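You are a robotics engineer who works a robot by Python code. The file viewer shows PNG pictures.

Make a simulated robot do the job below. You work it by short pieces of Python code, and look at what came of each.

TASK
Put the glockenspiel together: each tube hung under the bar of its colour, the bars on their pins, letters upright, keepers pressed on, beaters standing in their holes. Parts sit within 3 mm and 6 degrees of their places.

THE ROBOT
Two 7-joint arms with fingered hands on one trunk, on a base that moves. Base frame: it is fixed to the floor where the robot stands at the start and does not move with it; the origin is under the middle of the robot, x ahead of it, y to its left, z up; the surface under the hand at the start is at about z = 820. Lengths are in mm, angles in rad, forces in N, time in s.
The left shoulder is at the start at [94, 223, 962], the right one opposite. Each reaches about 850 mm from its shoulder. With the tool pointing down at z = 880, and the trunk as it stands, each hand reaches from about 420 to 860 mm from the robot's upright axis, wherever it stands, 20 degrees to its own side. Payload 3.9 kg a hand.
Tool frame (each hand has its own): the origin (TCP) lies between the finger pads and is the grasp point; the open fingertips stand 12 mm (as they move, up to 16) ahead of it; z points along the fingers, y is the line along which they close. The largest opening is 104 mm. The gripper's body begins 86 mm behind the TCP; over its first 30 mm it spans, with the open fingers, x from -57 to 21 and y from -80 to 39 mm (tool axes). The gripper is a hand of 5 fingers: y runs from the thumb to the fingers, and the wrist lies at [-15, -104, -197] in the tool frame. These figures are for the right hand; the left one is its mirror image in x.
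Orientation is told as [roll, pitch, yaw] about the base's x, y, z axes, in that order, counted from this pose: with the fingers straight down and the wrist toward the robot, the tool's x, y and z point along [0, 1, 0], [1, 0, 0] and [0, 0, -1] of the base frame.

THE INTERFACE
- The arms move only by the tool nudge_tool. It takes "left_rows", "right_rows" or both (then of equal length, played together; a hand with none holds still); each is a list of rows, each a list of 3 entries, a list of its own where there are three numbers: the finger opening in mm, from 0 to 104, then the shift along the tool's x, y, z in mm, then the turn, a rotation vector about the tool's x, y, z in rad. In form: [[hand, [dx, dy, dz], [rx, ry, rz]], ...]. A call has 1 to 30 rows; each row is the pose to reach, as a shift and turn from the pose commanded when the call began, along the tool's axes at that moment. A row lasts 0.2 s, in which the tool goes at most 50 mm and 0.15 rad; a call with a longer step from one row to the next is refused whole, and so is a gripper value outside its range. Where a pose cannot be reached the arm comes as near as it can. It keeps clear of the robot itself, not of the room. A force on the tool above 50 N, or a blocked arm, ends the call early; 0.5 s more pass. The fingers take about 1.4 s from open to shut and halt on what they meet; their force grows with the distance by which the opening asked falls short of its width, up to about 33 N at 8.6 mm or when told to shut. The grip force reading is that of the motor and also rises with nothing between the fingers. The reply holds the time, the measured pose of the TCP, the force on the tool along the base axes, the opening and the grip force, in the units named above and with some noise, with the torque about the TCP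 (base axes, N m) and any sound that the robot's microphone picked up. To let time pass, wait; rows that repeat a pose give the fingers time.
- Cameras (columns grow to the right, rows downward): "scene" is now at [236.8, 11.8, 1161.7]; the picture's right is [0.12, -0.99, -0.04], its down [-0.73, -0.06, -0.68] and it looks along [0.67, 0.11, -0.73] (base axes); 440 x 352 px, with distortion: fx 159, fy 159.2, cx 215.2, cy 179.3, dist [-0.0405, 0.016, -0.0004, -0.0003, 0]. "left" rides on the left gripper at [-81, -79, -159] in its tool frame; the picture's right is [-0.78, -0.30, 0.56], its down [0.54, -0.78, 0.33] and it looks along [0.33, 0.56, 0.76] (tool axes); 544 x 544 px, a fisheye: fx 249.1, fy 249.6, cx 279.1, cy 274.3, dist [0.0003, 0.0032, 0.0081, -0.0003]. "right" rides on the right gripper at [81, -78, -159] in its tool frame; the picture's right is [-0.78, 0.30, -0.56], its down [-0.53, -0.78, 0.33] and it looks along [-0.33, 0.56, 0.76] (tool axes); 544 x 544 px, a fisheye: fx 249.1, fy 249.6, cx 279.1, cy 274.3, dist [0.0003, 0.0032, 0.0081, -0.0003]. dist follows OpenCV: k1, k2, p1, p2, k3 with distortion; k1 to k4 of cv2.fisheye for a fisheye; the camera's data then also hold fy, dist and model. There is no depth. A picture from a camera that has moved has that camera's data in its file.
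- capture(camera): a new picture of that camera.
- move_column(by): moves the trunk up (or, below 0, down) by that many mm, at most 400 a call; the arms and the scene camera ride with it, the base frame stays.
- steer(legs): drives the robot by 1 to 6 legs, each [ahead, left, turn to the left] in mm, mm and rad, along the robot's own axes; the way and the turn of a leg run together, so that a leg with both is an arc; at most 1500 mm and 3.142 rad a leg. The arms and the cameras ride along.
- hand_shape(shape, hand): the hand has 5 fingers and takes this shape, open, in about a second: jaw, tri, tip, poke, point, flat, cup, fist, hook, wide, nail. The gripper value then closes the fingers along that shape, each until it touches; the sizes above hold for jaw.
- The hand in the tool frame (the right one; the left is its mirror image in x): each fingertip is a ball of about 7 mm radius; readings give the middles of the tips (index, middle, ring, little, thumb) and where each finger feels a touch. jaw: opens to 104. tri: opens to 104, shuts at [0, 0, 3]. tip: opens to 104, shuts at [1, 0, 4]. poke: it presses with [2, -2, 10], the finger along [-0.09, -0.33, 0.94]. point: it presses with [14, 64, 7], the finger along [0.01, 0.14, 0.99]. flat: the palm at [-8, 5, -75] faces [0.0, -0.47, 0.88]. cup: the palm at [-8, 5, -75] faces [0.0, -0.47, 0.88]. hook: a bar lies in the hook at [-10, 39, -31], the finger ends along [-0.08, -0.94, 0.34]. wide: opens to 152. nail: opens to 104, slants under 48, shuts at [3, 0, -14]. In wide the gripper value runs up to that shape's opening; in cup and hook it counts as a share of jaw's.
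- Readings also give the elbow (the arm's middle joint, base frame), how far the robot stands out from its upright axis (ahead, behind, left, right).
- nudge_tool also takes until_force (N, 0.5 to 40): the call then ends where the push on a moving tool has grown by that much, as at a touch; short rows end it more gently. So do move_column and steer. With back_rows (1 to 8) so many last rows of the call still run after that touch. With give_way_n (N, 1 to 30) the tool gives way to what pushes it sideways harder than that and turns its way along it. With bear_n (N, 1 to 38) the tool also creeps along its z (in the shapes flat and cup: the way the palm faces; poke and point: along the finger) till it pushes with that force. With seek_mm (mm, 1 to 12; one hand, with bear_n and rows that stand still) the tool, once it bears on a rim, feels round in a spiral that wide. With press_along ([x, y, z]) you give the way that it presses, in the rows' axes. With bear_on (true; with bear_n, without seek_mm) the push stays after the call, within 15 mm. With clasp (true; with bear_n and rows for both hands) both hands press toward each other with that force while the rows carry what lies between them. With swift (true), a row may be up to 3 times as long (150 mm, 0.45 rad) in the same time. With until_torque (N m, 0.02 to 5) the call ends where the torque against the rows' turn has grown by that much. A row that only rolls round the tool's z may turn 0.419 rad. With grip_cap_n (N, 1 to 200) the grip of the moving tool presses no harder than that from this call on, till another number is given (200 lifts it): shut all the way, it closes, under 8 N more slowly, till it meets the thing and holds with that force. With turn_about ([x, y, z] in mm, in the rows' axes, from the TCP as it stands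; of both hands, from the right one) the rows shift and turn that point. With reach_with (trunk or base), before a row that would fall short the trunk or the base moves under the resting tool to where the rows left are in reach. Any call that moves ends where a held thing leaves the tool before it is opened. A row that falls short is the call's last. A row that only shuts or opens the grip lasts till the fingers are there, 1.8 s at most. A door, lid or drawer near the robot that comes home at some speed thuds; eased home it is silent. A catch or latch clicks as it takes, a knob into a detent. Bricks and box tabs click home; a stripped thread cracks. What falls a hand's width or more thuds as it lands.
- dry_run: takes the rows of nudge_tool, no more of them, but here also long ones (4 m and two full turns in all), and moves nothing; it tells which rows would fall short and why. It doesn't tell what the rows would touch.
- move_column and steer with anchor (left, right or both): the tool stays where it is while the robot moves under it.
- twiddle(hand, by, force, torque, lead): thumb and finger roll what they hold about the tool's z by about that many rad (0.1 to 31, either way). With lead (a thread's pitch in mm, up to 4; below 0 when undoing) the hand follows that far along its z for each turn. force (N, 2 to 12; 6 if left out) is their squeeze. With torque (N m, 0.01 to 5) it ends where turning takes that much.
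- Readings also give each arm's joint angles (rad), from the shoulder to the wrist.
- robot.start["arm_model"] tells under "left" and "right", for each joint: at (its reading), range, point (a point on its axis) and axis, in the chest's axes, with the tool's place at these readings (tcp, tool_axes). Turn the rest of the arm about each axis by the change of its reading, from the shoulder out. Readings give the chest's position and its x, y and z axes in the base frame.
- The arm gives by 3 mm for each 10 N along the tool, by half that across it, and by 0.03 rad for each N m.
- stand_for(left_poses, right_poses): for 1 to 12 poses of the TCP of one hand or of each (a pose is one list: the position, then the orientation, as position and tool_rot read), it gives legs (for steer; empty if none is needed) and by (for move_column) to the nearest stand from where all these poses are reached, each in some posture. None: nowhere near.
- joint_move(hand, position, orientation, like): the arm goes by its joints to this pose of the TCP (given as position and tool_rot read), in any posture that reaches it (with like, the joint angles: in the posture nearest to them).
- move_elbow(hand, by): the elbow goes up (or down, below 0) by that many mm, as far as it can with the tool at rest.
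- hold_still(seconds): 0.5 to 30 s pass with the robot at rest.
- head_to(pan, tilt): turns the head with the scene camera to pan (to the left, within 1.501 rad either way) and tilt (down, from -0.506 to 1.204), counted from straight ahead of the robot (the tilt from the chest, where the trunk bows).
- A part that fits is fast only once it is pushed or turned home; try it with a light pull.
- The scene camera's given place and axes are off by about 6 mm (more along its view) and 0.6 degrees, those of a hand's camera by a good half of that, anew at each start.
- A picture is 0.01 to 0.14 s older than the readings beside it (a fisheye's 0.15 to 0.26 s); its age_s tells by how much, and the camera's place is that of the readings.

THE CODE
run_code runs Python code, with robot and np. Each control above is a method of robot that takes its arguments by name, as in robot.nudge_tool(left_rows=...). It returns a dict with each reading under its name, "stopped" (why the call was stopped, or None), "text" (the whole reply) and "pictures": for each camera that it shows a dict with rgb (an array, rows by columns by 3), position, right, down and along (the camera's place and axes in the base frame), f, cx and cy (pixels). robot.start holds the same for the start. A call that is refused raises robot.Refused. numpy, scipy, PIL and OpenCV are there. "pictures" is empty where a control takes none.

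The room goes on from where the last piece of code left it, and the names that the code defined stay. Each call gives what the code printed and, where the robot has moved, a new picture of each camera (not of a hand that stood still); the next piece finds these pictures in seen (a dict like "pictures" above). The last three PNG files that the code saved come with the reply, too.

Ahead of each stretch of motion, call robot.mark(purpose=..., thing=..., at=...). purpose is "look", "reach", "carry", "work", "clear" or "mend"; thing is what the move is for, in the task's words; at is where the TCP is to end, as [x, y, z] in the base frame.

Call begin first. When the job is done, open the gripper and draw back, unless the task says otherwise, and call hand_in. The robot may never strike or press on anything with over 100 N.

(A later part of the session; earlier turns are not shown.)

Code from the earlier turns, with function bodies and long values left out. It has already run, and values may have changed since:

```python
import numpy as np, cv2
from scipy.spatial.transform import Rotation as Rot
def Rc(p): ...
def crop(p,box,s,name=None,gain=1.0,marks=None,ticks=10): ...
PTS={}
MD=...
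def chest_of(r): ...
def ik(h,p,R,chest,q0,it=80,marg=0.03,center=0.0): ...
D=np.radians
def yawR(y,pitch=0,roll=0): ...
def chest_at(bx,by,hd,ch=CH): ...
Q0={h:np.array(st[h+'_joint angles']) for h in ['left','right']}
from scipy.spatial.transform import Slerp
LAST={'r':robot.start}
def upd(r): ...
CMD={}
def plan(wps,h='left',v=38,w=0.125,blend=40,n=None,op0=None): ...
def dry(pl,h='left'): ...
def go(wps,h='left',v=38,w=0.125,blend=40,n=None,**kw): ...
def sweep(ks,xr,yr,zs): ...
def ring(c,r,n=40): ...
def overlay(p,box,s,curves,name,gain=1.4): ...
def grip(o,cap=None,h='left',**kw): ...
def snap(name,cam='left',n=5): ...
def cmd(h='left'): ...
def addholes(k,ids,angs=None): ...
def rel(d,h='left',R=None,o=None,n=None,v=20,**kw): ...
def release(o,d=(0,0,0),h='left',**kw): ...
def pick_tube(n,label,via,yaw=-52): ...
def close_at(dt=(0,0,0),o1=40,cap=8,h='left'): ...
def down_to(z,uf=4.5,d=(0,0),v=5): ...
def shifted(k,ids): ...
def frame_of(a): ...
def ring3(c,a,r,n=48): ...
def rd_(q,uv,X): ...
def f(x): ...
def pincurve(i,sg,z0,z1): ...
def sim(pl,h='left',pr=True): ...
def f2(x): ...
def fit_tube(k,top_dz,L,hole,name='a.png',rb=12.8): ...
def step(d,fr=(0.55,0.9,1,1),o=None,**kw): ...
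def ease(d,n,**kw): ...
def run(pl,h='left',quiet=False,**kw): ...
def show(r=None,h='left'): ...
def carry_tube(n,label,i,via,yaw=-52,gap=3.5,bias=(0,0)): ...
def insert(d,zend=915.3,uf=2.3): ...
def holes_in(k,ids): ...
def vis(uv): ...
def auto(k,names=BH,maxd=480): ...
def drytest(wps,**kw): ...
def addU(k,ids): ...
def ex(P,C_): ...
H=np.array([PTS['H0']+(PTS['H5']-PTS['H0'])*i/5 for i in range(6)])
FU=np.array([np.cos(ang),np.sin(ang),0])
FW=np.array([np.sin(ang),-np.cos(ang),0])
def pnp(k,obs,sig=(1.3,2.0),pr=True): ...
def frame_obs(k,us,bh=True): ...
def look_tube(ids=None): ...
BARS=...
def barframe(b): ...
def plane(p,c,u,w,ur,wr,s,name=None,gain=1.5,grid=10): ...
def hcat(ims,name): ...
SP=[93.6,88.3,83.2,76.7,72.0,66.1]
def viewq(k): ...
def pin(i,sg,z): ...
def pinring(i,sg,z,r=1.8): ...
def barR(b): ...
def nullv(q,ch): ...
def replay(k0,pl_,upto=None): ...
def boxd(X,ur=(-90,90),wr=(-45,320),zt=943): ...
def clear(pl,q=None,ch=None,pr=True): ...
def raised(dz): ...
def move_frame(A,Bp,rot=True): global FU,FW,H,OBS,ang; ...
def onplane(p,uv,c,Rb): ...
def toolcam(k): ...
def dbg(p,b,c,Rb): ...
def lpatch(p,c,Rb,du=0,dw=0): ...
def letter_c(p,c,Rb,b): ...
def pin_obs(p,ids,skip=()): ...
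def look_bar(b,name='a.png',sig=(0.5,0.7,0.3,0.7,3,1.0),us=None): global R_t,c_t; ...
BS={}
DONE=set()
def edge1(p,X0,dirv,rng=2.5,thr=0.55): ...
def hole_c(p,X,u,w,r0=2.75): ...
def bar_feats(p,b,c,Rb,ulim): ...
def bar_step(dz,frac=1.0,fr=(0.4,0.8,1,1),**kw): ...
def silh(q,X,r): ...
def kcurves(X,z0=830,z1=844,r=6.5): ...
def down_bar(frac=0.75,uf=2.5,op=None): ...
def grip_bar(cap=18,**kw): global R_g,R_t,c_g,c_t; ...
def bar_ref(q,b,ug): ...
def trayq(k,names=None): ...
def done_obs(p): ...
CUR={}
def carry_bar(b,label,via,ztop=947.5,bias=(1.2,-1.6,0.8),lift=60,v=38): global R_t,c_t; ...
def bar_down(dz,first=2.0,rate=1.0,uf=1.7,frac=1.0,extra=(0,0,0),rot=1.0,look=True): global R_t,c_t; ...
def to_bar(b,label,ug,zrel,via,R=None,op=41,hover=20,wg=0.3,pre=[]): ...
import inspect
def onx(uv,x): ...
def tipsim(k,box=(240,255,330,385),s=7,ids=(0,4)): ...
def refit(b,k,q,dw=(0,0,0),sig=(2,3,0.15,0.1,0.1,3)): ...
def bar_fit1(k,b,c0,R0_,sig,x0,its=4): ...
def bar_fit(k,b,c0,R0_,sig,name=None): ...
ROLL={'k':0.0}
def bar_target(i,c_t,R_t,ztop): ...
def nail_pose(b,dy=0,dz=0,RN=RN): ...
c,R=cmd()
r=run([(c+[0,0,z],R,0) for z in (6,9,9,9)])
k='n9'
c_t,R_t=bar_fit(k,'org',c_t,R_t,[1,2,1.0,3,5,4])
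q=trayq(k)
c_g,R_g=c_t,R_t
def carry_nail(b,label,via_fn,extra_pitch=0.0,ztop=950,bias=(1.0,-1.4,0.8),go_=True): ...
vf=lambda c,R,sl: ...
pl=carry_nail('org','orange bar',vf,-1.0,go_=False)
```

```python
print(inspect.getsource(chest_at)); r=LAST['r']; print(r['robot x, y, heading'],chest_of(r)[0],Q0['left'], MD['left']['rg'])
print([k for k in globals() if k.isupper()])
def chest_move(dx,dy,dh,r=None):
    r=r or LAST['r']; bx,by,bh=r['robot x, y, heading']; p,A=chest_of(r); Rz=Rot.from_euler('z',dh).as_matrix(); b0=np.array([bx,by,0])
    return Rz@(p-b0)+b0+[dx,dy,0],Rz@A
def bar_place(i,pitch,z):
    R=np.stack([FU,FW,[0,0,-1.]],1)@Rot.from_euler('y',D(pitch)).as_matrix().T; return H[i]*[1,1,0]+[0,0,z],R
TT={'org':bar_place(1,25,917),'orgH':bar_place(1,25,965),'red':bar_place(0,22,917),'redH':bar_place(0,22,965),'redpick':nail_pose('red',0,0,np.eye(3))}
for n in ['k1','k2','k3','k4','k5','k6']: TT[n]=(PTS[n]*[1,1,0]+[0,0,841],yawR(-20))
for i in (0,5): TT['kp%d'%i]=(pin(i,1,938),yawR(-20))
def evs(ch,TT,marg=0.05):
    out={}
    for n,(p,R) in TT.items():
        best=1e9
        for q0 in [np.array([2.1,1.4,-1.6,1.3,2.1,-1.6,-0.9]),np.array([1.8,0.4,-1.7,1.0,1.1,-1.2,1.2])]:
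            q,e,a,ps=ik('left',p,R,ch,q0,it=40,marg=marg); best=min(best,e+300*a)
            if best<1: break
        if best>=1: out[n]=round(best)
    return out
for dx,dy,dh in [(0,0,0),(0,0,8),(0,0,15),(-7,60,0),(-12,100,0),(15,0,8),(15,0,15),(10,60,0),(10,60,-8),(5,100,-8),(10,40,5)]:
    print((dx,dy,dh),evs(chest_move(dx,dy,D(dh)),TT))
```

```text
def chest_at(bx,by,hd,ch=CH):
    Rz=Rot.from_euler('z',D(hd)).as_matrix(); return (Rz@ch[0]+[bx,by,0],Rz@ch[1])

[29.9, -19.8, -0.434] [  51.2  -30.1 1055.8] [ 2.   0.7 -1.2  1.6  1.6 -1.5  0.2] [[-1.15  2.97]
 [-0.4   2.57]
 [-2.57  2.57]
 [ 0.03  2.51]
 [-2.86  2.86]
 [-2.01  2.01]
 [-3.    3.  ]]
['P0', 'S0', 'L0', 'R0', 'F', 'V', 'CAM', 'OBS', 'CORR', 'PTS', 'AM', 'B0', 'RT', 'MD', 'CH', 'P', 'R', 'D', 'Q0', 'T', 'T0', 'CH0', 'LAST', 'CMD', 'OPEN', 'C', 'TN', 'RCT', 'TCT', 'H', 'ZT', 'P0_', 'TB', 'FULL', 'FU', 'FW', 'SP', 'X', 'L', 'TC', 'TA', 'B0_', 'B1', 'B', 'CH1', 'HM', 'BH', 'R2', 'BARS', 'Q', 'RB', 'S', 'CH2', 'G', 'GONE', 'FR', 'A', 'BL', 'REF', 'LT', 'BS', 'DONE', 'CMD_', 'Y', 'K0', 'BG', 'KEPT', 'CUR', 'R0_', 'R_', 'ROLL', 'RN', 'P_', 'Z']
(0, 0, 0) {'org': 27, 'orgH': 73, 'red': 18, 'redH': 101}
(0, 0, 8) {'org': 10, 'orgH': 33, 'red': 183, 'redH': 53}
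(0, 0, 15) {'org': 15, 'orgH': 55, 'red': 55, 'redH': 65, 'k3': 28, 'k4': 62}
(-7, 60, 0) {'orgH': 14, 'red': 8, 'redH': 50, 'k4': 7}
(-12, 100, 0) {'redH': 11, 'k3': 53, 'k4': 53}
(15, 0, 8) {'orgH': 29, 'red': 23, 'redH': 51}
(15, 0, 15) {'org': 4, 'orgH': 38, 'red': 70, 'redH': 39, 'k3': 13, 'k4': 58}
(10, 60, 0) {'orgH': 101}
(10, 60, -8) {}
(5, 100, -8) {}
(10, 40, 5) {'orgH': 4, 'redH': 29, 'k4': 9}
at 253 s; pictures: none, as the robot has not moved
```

```python
def sideR(az,tilt=0):
    z=np.array([np.cos(D(az)),np.sin(D(az)),0]); x=np.array([0,0,-1.]); R=np.stack([x,np.cross(z,x),z],1)
    return R@Rot.from_euler('y',D(tilt)).as_matrix()
TT['bR']=(np.array([550,17,849.]),yawR(-83)); TT['bL']=(np.array([545,72,849.]),yawR(-83))
for n in ['bh1','bh2']:
    TT[n]=(PTS[n]*[1,1,0]+[0,0,1010],sideR(-60)); TT[n+'H']=(PTS[n]*[1,1,0]+[0,0,1060],sideR(-60))
SEEDS=[np.array(a) for a in ([2.1,1.4,-1.6,1.3,2.1,-1.6,-0.9],[1.8,0.4,-1.7,1.0,1.1,-1.2,1.2],[1.2,1.4,-0.8,1.3,2.1,-1.6,-0.9],[1.8,1.5,-1.3,2.0,0.5,-0.3,0],[2.4,1.3,-2.1,1.0,2.2,-1.7,-1.2])]
def evs(ch,TT,marg=0.05):
    out={}
    for n,(p,R) in TT.items():
        best=1e9
        for q0 in SEEDS:
            q,e,a,ps=ik('left',p,R,ch,q0,it=40,marg=marg); best=min(best,e+300*a)
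            if best<1: break
        if best>=1: out[n]=round(best)
    return out
for dx,dy,dh in [(0,70,-6),(0,90,-8),(-5,100,-10),(-10,110,-12),(0,80,0),(5,70,-4),(-10,130,-12),(0,100,-5)]:
    print((dx,dy,dh),round(27.3+dx*.9925+dy*.122),evs(chest_move(dx,dy,D(dh)),TT))
s=snap('sc','scene',4); crop(s,(100,230,340,352),4,'a.png',1.8);
```

```text
(0, 70, -6) 36 {'bh2': 40, 'bh2H': 48}
(0, 90, -8) 38 {'bh2': 52, 'bh2H': 61}
(-5, 100, -10) 35 {'bh2': 54, 'bh2H': 63}
(-10, 110, -12) 31 {'bh2': 56, 'bh2H': 65}
(0, 80, 0) 37 {'k3': 9, 'k4': 24, 'bh2': 33, 'bh2H': 41}
(5, 70, -4) 41 {'bh2': 42, 'bh2H': 50}
(-10, 130, -12) 33 {'k3': 6, 'k4': 15, 'bh1H': 2, 'bh2': 63, 'bh2H': 73}
(0, 100, -5) 40 {'k3': 3, 'k4': 15, 'bh2': 51, 'bh2H': 60}
at 253 s; pictures: a.png
```

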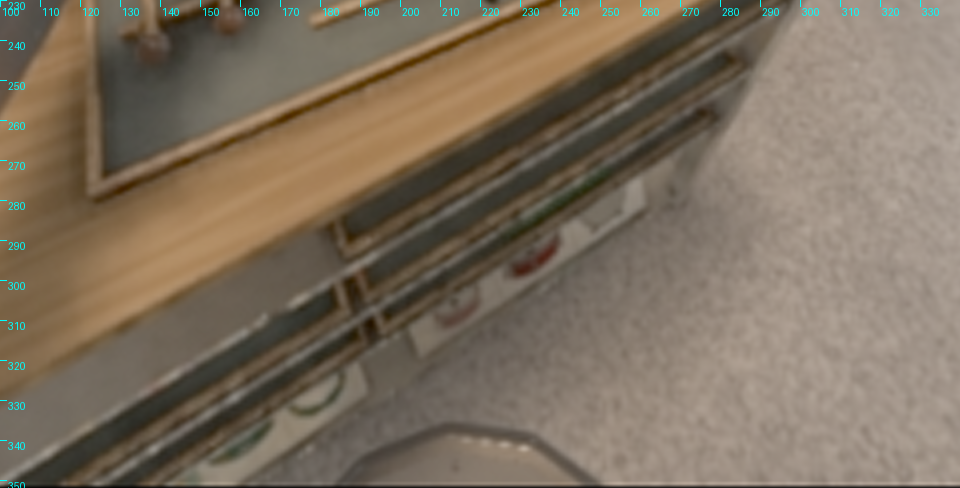

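```python
c,R=cmd(); R1=R@Rot.from_euler('y',D(-6)).as_matrix()
robot.mark(purpose='carry',thing='orange bar',at=bar_target(1,c_t,R_t,926)[0].round().tolist())
r=go([(c+[-8,25,48],R1,0)],n=4)
r=upd(robot.steer(legs=[[-43,73,D(-7)]])); CMD.pop('left',None); show(r); print(r['robot x, y, heading'])
k='n10'; snap(k); c_t,R_t=bar_fit(k,'org',c_t,R_t,[1,2,1.0,3,5,4]); q=trayq(k)
c,R=cmd()
vf=lambda c,R,sl:[(np.array([695,-70,935.]),sl(0.25).as_matrix(),0),(np.array([645,130,980.]),sl(0.62).as_matrix(),0)]
pl=carry_nail('org','orange bar',vf,-1.5,go_=False); o=sim(pl)
```

```text
t 254.6 p [749.0, -238.9, 897.6] rpy [-15.9, 0.0, 7.1] F [-0.3, -0.2, -1.3] M [-0.01, 0.02, -0.03] w 27.1 gf 6.3 elb [490.5, 81.6, 1110.2] 
    ['left_touch: [[1.3, 17.3, -8.5], -, -, -, [1.8, -13.6, -7.8]]', 'stops so far: 1']
t 256.4 p [713.9, -236.9, 898.1] rpy [-16.0, 0.1, 0.3] F [0.5, 0.3, -0.8] M [-0.01, 0.02, 0.0] w 27.1 gf 5.8 elb [498.2, 112.9, 1112.5] 
    ['left_touch: [[2.6, 17.9, -8.4], -, -, -, [2.5, -13.1, -8.1]]', 'stops so far: 1']
[29.3, 62.8, -0.552]
bar n10 change [0.15 0.14 0.27 0.33 1.16 0.08] cost 2.5 c [-0.43  1.29 -8.74] rot [-0.88 24.99  0.64]
pnp n10 2 rms 0.08 true-read [1.06 3.13 1.9 ]
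22 [567.2  423.85 942.62]
elbow clearance (132, array([ 344.,  517., 1058.]), array([567., 424., 919.])) min z 1047 ik err 0.0 end q [1.68, 1.72, -1.39, 1.16, 2.26, -1.9, -1.12] [ 344.  517. 1058.]
dry: every row is in reach
left fingertips at the last pose, as now bent (base frame): [[575.0, 403.0, 932.0], [599.0, 431.0, 968.0], [616.0, 434.0, 968.0], [629.0, 438.0, 969.0], [569.0, 443.0, 933.0]]
0 [ 712. -223.  901.] q [1.95, 0.31, -1.87, 1.08, 1.26, -1.07, 1.53] elb [ 503.  131. 1113.] wr [ 610. -151. 1087.] 0.0
4 [696. -79. 933.] q [2.05, 0.84, -1.83, 1.55, 1.4, -0.97, 1.13] elb [ 506.  303. 1120.] wr [ 625.   24. 1119.] 0.0
8 [661.  68. 966.] q [2.1, 1.26, -1.72, 1.66, 1.84, -1.07, 0.34] elb [ 452.  425. 1093.] wr [ 639.  193. 1150.] 0.0
12 [622. 215. 977.] q [2.13, 1.53, -1.65, 1.55, 2.14, -1.43, -0.28] elb [ 394.  485. 1065.] wr [ 646.  345. 1157.] 0.0
16 [583. 364. 970.] q [2.16, 1.66, -1.62, 1.28, 2.2, -1.88, -0.77] elb [ 360.  508. 1048.] wr [ 645.  486. 1148.] 0.0
20 [567. 424. 943.] q [1.71, 1.7, -1.32, 1.14, 2.23, -1.96, -1.06] elb [ 348.  515. 1059.] wr [ 644.  539. 1118.] 0.0
21 [567. 424. 943.] q [1.71, 1.7, -1.32, 1.14, 2.23, -1.96, -1.06] elb [ 348.  515. 1059.] wr [ 644.  539. 1118.] 0.0
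at 256 s; pictures: scene, right, left
```

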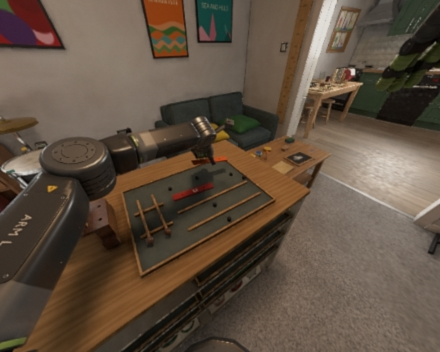

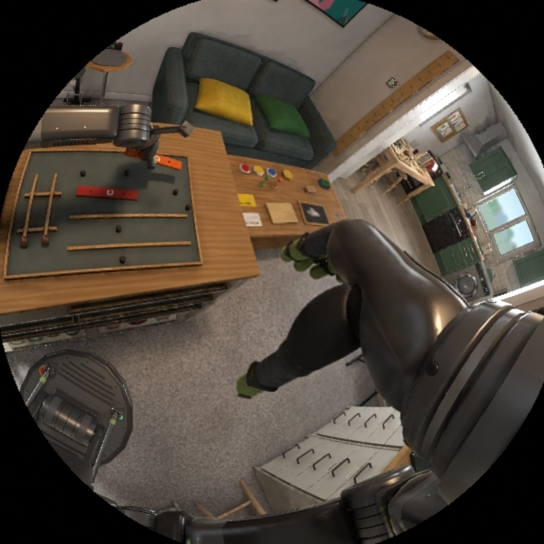

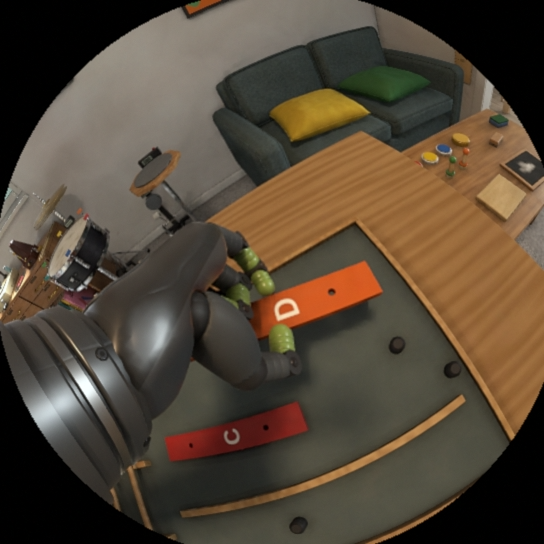

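```python
q=carry_nail('org','orange bar',vf,-3.5,ztop=947); dbg(toolcam('o_org'),'org',c_t,R_t).save('b.png'); print('ztop',BS['ztop'])
```

```text
22 [567.49 423.89 939.52]
elbow clearance (124, array([ 339.,  519., 1045.]), array([567., 424., 916.])) min z 1045 ik err 0.0 end q [1.97, 1.73, -1.6, 1.19, 2.19, -1.9, -1.1] [ 339.  519. 1045.]
dry: every row is in reach
left fingertips at the last pose, as now bent (base frame): [[574.0, 403.0, 929.0], [597.0, 431.0, 966.0], [614.0, 434.0, 967.0], [627.0, 438.0, 968.0], [569.0, 443.0, 930.0]]
t 261.5 p [567.5, 423.5, 937.5] rpy [-21.5, 0.7, -81.4] F [0.4, -0.7, -0.6] M [0.0, 0.04, -0.01] w 26.6 gf 5.6 elb [341.9, 519.7, 1043.9] 
    ['left_touch: [[2.6, 17.0, -8.8], -, -, -, [2.4, -12.9, -7.4]]', 'stops so far: 1']
[[-1.9, 21.4, -14.4], [8.9, -2.8, -58.3], [24.4, -3.8, -64.8], [36.7, -6.0, -70.8], [-1.5, -19.1, -15.3]]
pnp o_org 9 rms 0.46 true-read [0.55 1.5  0.74]
bar o_org change [ 0.5   0.11  0.15 -0.01  8.04 -0.62] cost 5.9 c [-0.24  1.41 -8.42] rot [-0.71 33.04  0.09]
far  pin-hole: u -1.62 w -0.18 z -13.37
near pin-hole: u -3.41 w -1.08 z -4.12
dP [-3.14  0.19  0.72] dR [-2.02 11.36 -0.63] true-cmd [ 0.56  1.11 -1.28]
ztop 946.1477247206137
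at 262 s; pictures: scene, right, left, a.png, b.png
```

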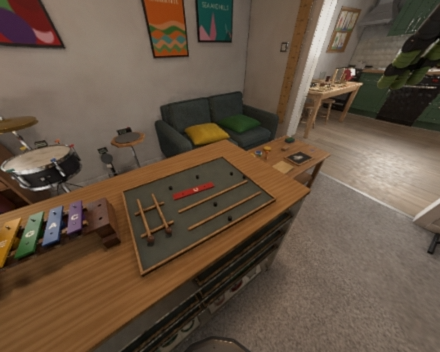

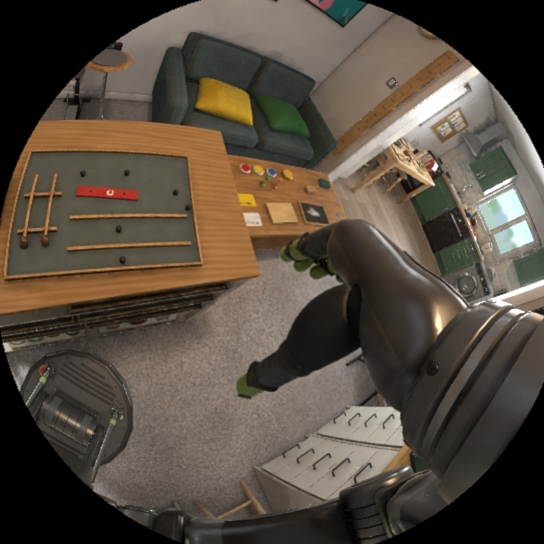

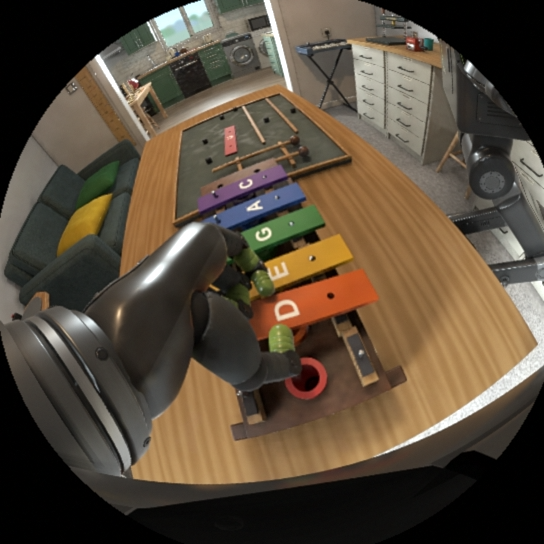

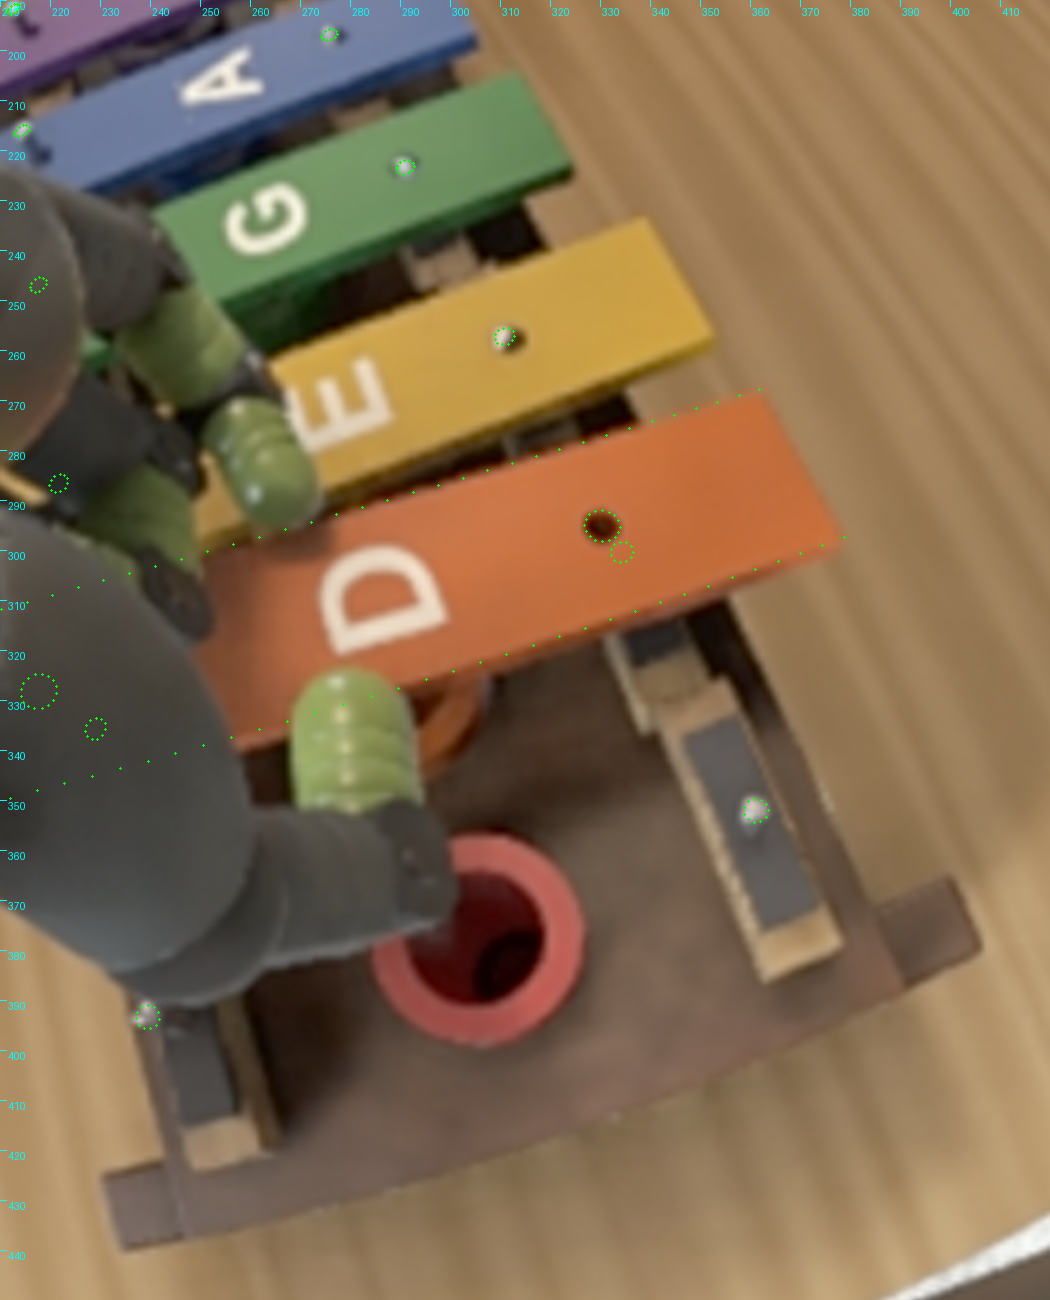

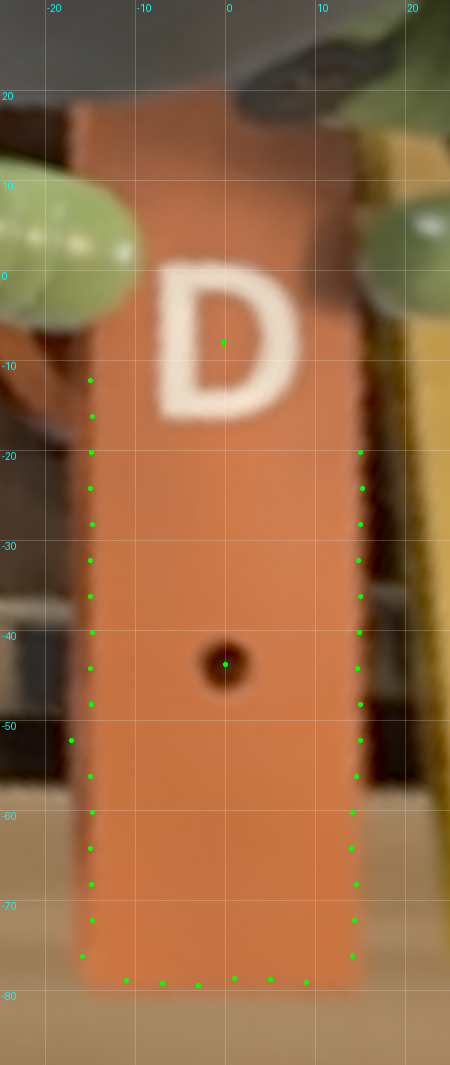

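```python
c,R=cmd(); q=BS['q']; i=1
# pitch the hand 3 degrees more about the near hole
Rw=q['R']@R_t; hn=q['P']+q['R']@c_t-Rw[:,0]*SP[i]/2+Rw[:,2]*4.7
rv=Rot.from_matrix(BS['dR']).as_rotvec(); ax=-FW*np.sign(-rv@FW); dR=Rot.from_rotvec(ax*D(2.5)+[0,0,D(-0.4)]).as_matrix()
d=(hn+dR@(q['P']-hn))-q['P']+(BS['near']*[1,1,0])+[0,0,-1.2]; print(ax,d)
sl=Slerp([0,1],Rot.from_matrix([R,dR@R]))
pl=[(c+d*f,sl(f).as_matrix(),0) for f in (0.5,0.9,1,1)]; clear(pl+[(c+d-[0,0,20],dR@R,0)]); dd=dry(pl+[(c+d-[0,0,20],dR@R,0)])
if 'every row' in dd['text']:
    r=run(pl,until_force=2); q=look_bar('org',sig=(0.7,1,1,2,5,2)); print('ztop',BS['ztop'])
```

```text
[-0.14  0.99 -0.  ] [-3.27  0.35 -2.93]
elbow clearance (122, array([ 344.,  521., 1043.]), array([564., 424., 917.])) min z 1043 ik err 0.0 end q [1.97, 1.71, -1.6, 1.17, 2.21, -1.94, -1.08] [ 344.  521. 1043.]
dry: every row is in reach
left fingertips at the last pose, as now bent (base frame): [[572.0, 404.0, 930.0], [596.0, 431.0, 966.0], [613.0, 434.0, 966.0], [626.0, 438.0, 967.0], [567.0, 443.0, 931.0]]
t 262.5 p [564.0, 423.6, 936.8] rpy [-23.7, 0.4, -81.9] F [-0.3, 0.2, -0.2] M [0.0, 0.01, 0.0] w 26.6 gf 6.2 elb [348.7, 518.4, 1042.8] 
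    ['left_touch: [[2.0, 17.0, -7.7], -, -, -, [2.7, -12.7, -8.0]]', 'stops so far: 1']
pnp o_org 7 rms 0.46 true-read [ 2.09 -0.1   0.12]
bar o_org change [-0.02  0.02  0.02 -0.41  1.11 -0.25] cost 6.6 c [-0.29  1.42 -8.38] rot [-1.03 34.15 -0.27]
far  pin-hole: u 0.26 w -1.55 z -11.18
near pin-hole: u -1.24 w -2.25 z -3.39
dP [-1.24  1.71  0.69] dR [-1.62 10.45 -0.47] true-cmd [ 1.88 -0.75  0.33]
ztop 944.7043994903003
at 263 s; pictures: scene, a.png
```

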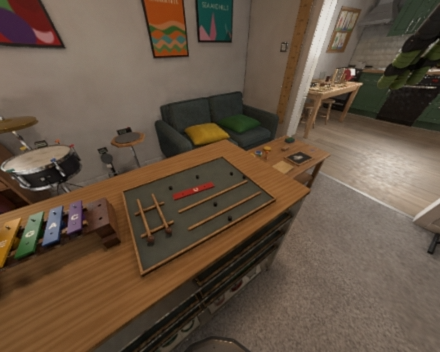

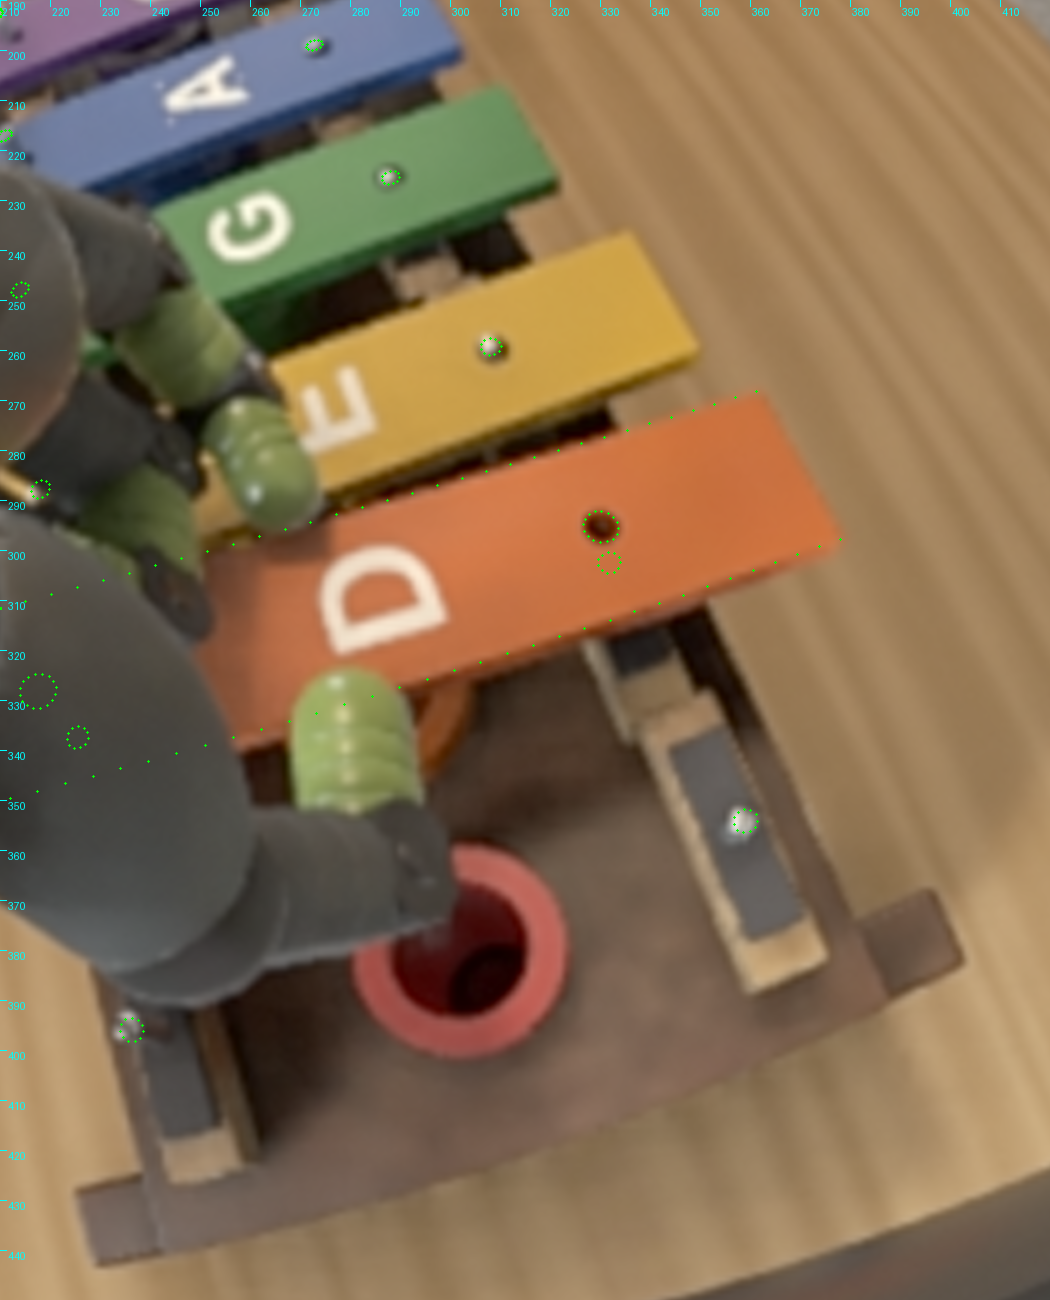

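```python
c,R=cmd(); d=-1.2*FU-2.1*FW
pl=[(c+d*0.7-[0,0,0.2],R,0),(c+d-[0,0,0.8],R,0)]+[(c+d-[0,0,z],R,0) for z in (1.8,3,4.2,5.4,6.6,7.6,8)]
r=run(pl,until_force=2); q=look_bar('org',sig=(0.7,1,1,2,5,2)); print('ztop',BS['ztop'])
```

```text
t 264.5 p [563.4, 426.1, 929.5] rpy [-23.7, 0.4, -81.9] F [-0.7, -0.4, 0.3] M [-0.01, 0.03, 0.0] w 26.7 gf 6.4 elb [345.6, 518.8, 1046.0] 
    ['left_touch: [[2.0, 16.8, -8.1], -, -, -, [2.6, -13.0, -7.7]]', 'stops so far: 1']
pnp o_org 8 rms 0.25 true-read [0.64 0.01 0.4 ]
bar o_org change [ 0.01 -0.03  0.1  -0.37 -2.97 -0.1 ] cost 3.9 c [-0.18  1.38 -8.34] rot [-1.35 31.18 -0.5 ]
far  pin-hole: u 1.70 w 1.74 z -1.69
near pin-hole: u 0.94 w 0.25 z 1.40
dP [ 1.11 -0.87  0.48] dR [-1.22  7.38 -0.98] true-cmd [ 1.3  -0.06  1.31]
ztop 937.6059066509217
at 265 s; pictures: scene, left, a.png
```

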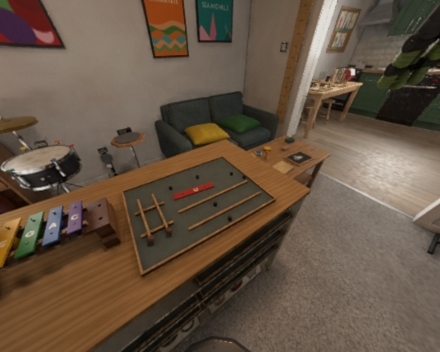

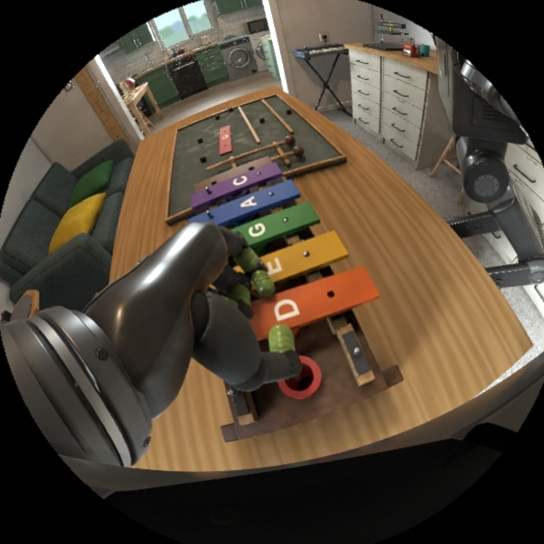

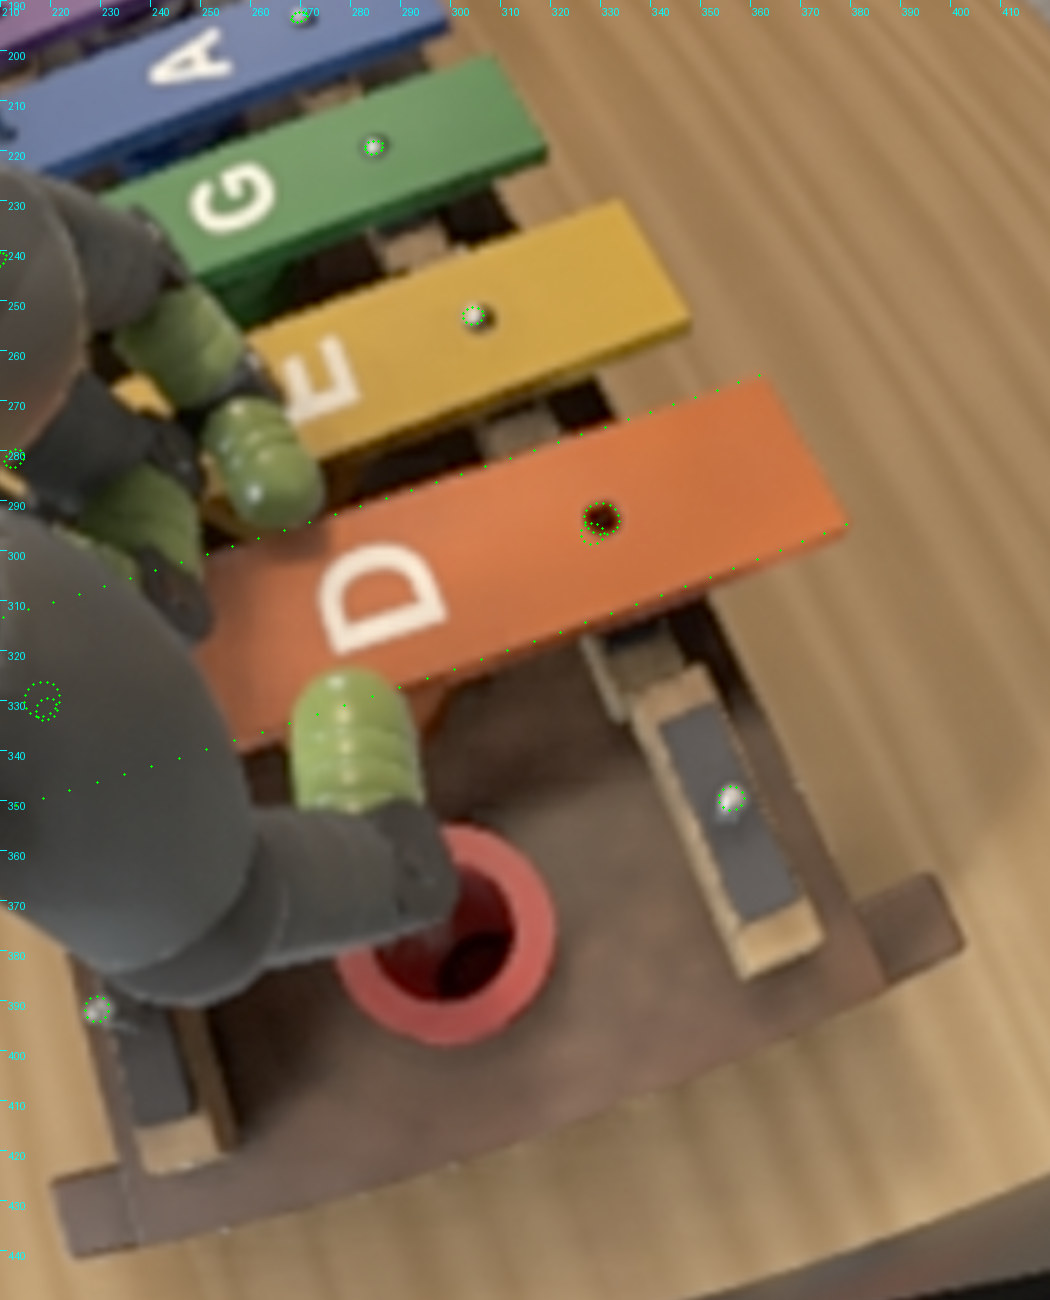

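```python
c,R=cmd(); d=1.45*FU+1.0*FW; R2=Rot.from_euler('z',D(-0.9)).as_matrix()@R; sl=Slerp([0,1],Rot.from_matrix([R,R2]))
pl=[(c+d*0.7+[0,0,0.3],sl(0.7).as_matrix(),0),(c+d,R2,0)]+[(c+d-[0,0,z],R2,0) for z in (0.7,1.6,2.6,3.6,4.6,5)]
r=run(pl,until_force=2); q=look_bar('org',sig=(0.7,1,1,2,5,2)); print('ztop',BS['ztop'])
```

```text
t 266.5 p [565.3, 425.0, 924.4] rpy [-23.8, 0.3, -83.0] F [-0.8, 0.6, 0.0] M [0.0, 0.02, 0.02] w 26.6 gf 6.1 elb [344.2, 513.0, 1046.1] 
    ['left_touch: [[2.2, 17.4, -7.9], -, -, -, [1.9, -13.1, -6.5]]', 'stops so far: 1']
pnp o_org 8 rms 0.20 true-read [ 0.4   0.26 -0.33]
bar o_org change [ 0.07 -0.04  0.29  0.15  0.15 -0.37] cost 5.6 c [-0.11  1.35 -8.05] rot [-1.1  31.34 -0.82]
far  pin-hole: u 0.24 w 0.00 z 4.40
near pin-hole: u -0.52 w -0.18 z 7.57
dP [-0.46 -0.05  0.47] dR [-1.26  7.42 -0.13] true-cmd [ 1.39 -0.11  0.48]
ztop 931.4772421305767
at 267 s; pictures: scene, left, a.png
```

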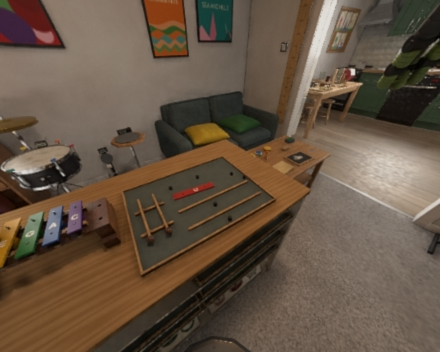

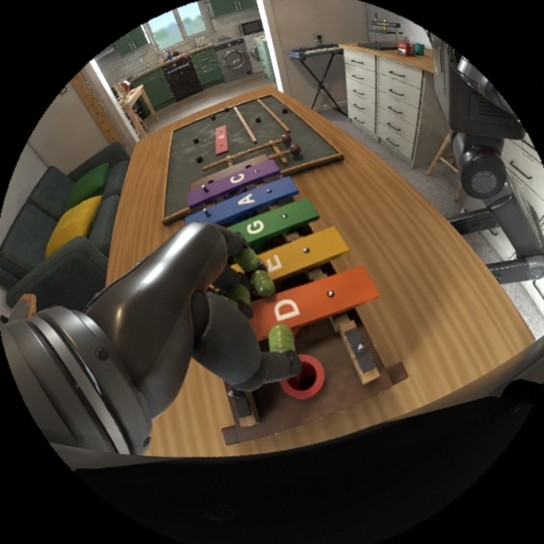

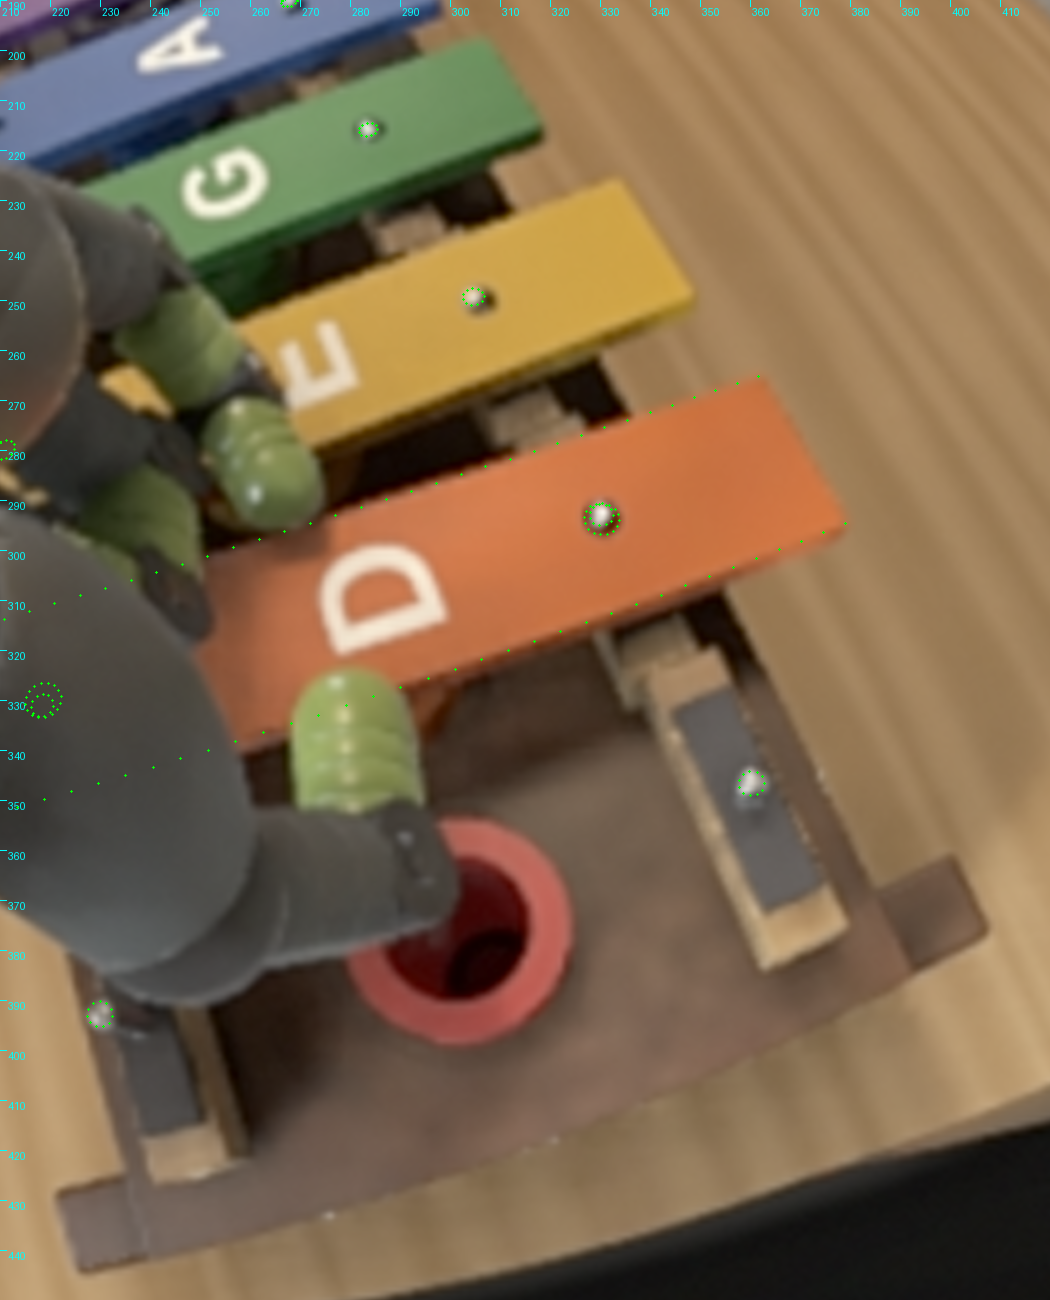

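```python
c,R=cmd(); d=-0.2*FU
r=run([(c+d-[0,0,z],R,0) for z in (1.2,2.5,3.8,4.8,5.0)],until_force=2.5)
q=look_bar('org',sig=(0.7,1,1,2,5,2)); print('ztop',BS['ztop'])
if BS['far'][2]>9 and BS['near'][2]>5:
    robot.mark(purpose='clear',thing='orange bar',at=[565,420,975])
    c,R=cmd(); t=c-1.5*FW+[0,0,0.5]
    r=run([(t,R,33),(t,R,33)],grip_cap_n=200); print(r['left_fingertips'])
    q=look_bar('org',sig=(1,2,3,4,4,2)); print('ztop',BS['ztop'])
```

```text
t 267.7 p [565.8, 426.1, 918.1] rpy [-23.8, 0.3, -83.0] F [0.0, 0.2, -0.4] M [-0.04, -0.02, 0.0] w 26.6 gf 6.0 elb [344.3, 517.2, 1043.1] 
    ['left_touch: [[1.6, 16.8, -8.1], -, -, -, [1.7, -12.9, -7.3]]', 'stops so far: 1']
pnp o_org 8 rms 0.15 true-read [-0.42 -0.93  1.07]
bar o_org change [-0.01  0.1   0.08  0.02 -5.15  0.09] cost 3.5 c [ 0.07  1.46 -8.08] rot [-1.06 26.19 -0.77]
far  pin-hole: u 0.47 w -0.21 z 13.35
near pin-hole: u 0.39 w -0.26 z 8.59
dP [0.3  0.2  0.14] dR [-0.58  2.31 -0.04] true-cmd [ 1.27 -0.18  0.58]
ztop 926.5256838408158
t 268.6 p [564.8, 426.6, 917.9] rpy [-23.8, 0.3, -83.0] F [0.0, 0.0, 0.6] M [-0.01, -0.02, -0.01] w 32.0 gf 0.1 elb [344.3, 517.2, 1043.1] 
    ['stops so far: 1']
[[-1.7, 23.0, -13.6], [8.9, -3.9, -53.9], [25.0, -6.3, -62.8], [37.0, -5.4, -68.2], [-2.2, -23.1, -13.9]]
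pnp o_org 8 rms 0.26 true-read [ 0.41 -0.25  0.81]
bar o_org change [ 0.32  0.5   0.55 -0.14 -1.15 -0.69] cost 4.0 c [ 0.44  1.97 -7.55] rot [-1.03 25.04 -1.48]
far  pin-hole: u 0.43 w 1.05 z 15.33
near pin-hole: u 0.40 w -0.10 z 8.80
dP [ 0.47 -0.46  0.05] dR [-0.7   1.13 -0.75] true-cmd [ 1.3  -0.48 -0.38]
ztop 925.4307641250642
at 269 s; pictures: scene, left, a.png
```

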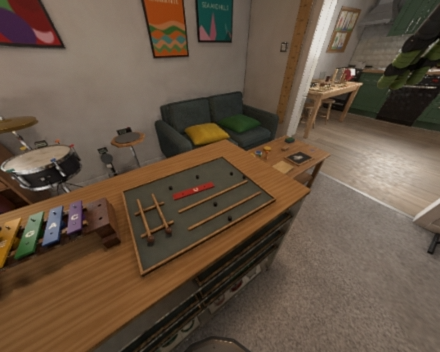

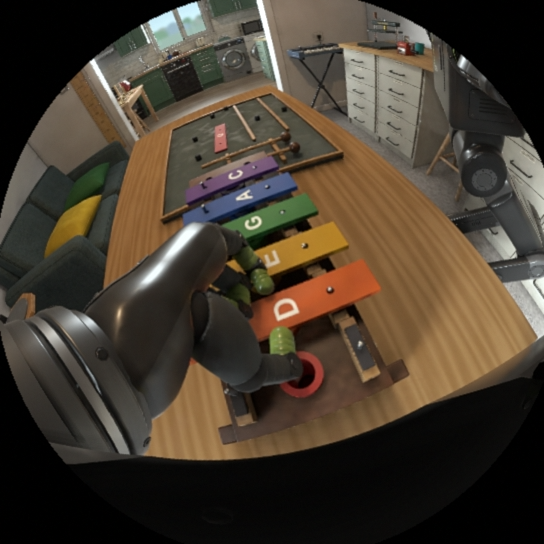

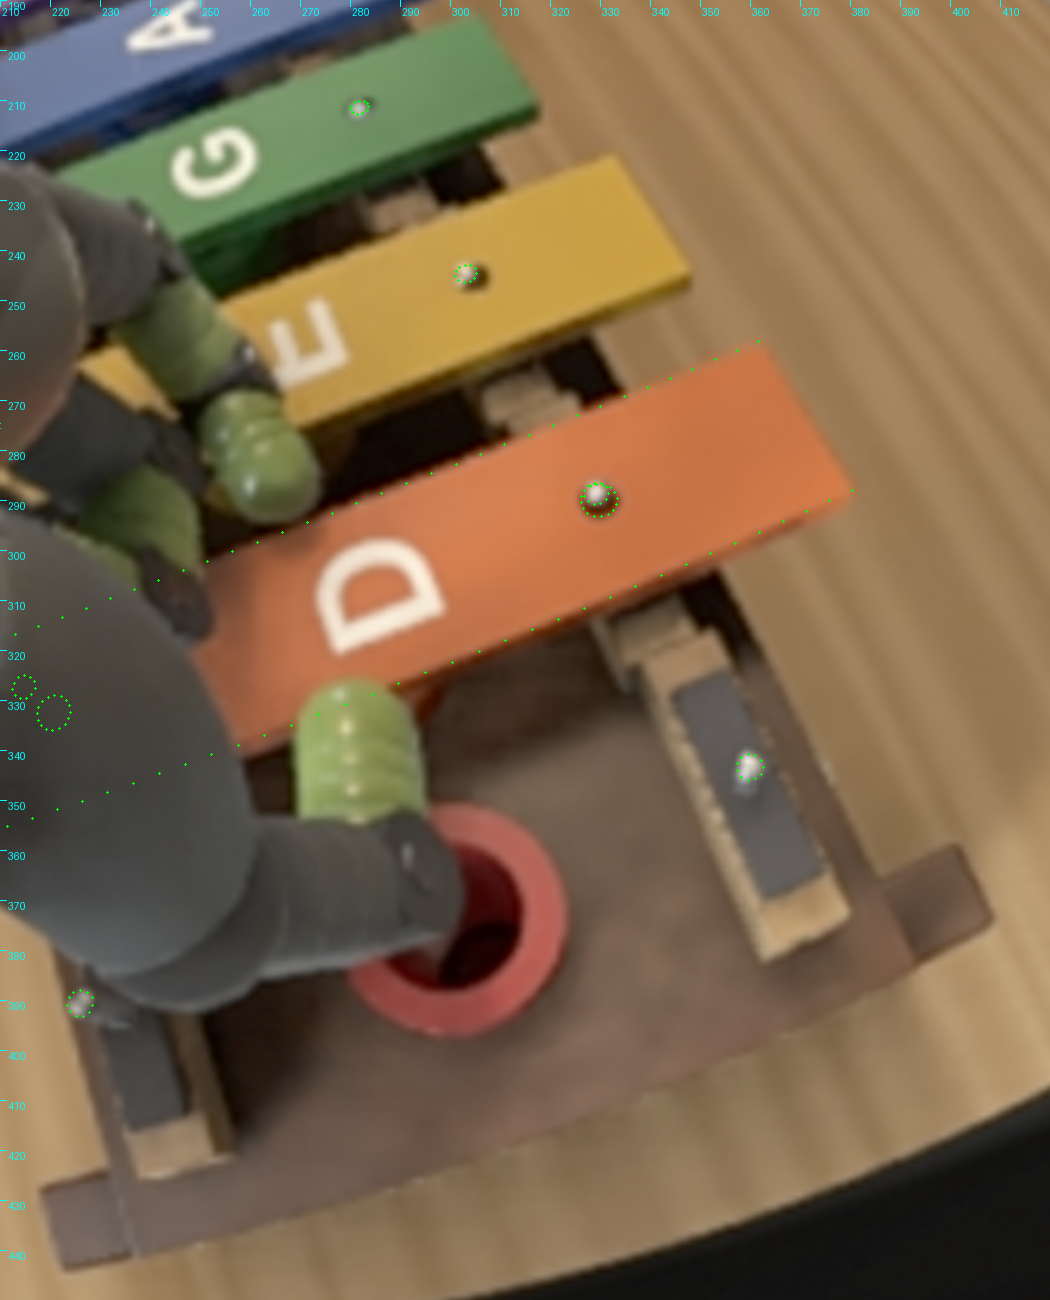

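```python
DONE.add(1); CUR.clear()
cB,uB,wB,nB,sp=barframe('red'); Rr=barR('red')
Gr=cB-Rr@np.array([4.5,0.5,-13.0]); print(Gr)
c,R=cmd(); sl=Slerp([0,1],Rot.from_matrix([R,Rr]))
via=[(c+[0,0,12],R,33),(c+[0,-8,48],sl(0.04).as_matrix(),38),(np.array([600,130,970.]),sl(0.5).as_matrix(),38),(Gr+[-3,25,70],sl(0.97).as_matrix(),38),(Gr+[-0.5,-1.5,17],Rr,38)]
pl=plan(via,blend=25,v=44,w=0.135)+[(Gr+[-0.5,-1.5,16],Rr,38)]; print(len(pl)); cl,e,_=clear(pl+[(Gr,Rr,38)]); d=dry(pl+[(Gr,Rr,38)])
if cl>105 and 'every row' in d['text']:
    robot.mark(purpose='reach',thing='red bar',at=Gr.round().tolist())
    r=run(pl); print(r['left_fingertips'])
    k='bh_red'; snap(k); q=trayq(k); print('true-cmd',q['P']-cmd()[0],'true-G',Rr.T@(q['P']-Gr))
    bar_ref(q,'red',0)
    hcat([tipsim(k),plane(q,cB,uB,wB,(-95,60),(-40,50),6)],'a.png')
```

```text
[ 639.8  -127.95  822.35]
18
elbow clearance (111, array([ 519.,  184., 1061.]), array([ 640., -128.,  822.])) min z 1043 ik err 0.0 end q [1.78, 0.48, -1.74, 1.52, 0.97, -1.48, 1.69] [ 519.  184. 1061.]
dry: every row is in reach
left fingertips at the last pose, as now bent (base frame): [[664.0, -129.0, 836.0], [636.0, -119.0, 876.0], [634.0, -103.0, 885.0], [634.0, -91.0, 890.0], [618.0, -131.0, 837.0]]
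t 273.3 p [638.7, -131.3, 838.7] rpy [0.1, -0.2, 1.6] F [-0.2, 1.0, 1.4] M [-0.01, -0.01, 0.03] w 37.9 gf 0.1 elb [520.3, 182.3, 1082.7] 
    ['stops so far: 1']
[[-1.2, 26.4, -13.7], [9.0, -3.4, -46.8], [24.8, -7.1, -54.4], [36.3, -9.2, -61.3], [-0.8, -27.8, -14.5]]
pnp bh_red 1 rms 0.03 true-read [1.4  0.43 0.85]
true-cmd [ 0.8  -1.42  1.2 ] true-G [ -2.92   0.23 -17.2 ]
hole shift [ 0.05 -0.26 -0.  ] 2.746454376003648
{'hole': [0.0, -0.0], 'let': [-0.0, 0.0]} [np.float64(-15.1), np.float64(-14.9), np.float64(-14.9), np.float64(-15.0), np.float64(-14.8), np.float64(-14.8), np.float64(-14.8), np.float64(-14.8), np.float64(-14.9), np.float64(-15.0), np.float64(-15.0), np.float64(-15.0), np.float64(-14.7), np.float64(-15.0), np.float64(-14.6), np.float64(-14.8), np.float64(-14.5), np.float64(-14.9)]
{-1: np.float64(-14.899999999948108), 1: np.float64(14.400000000012374)} [np.float64(-84.2), np.float64(-84.7), np.float64(-84.7), np.float64(-84.7), np.float64(-84.9), np.float64(-84.7)]
at 273 s; pictures: scene, left, a.png
```

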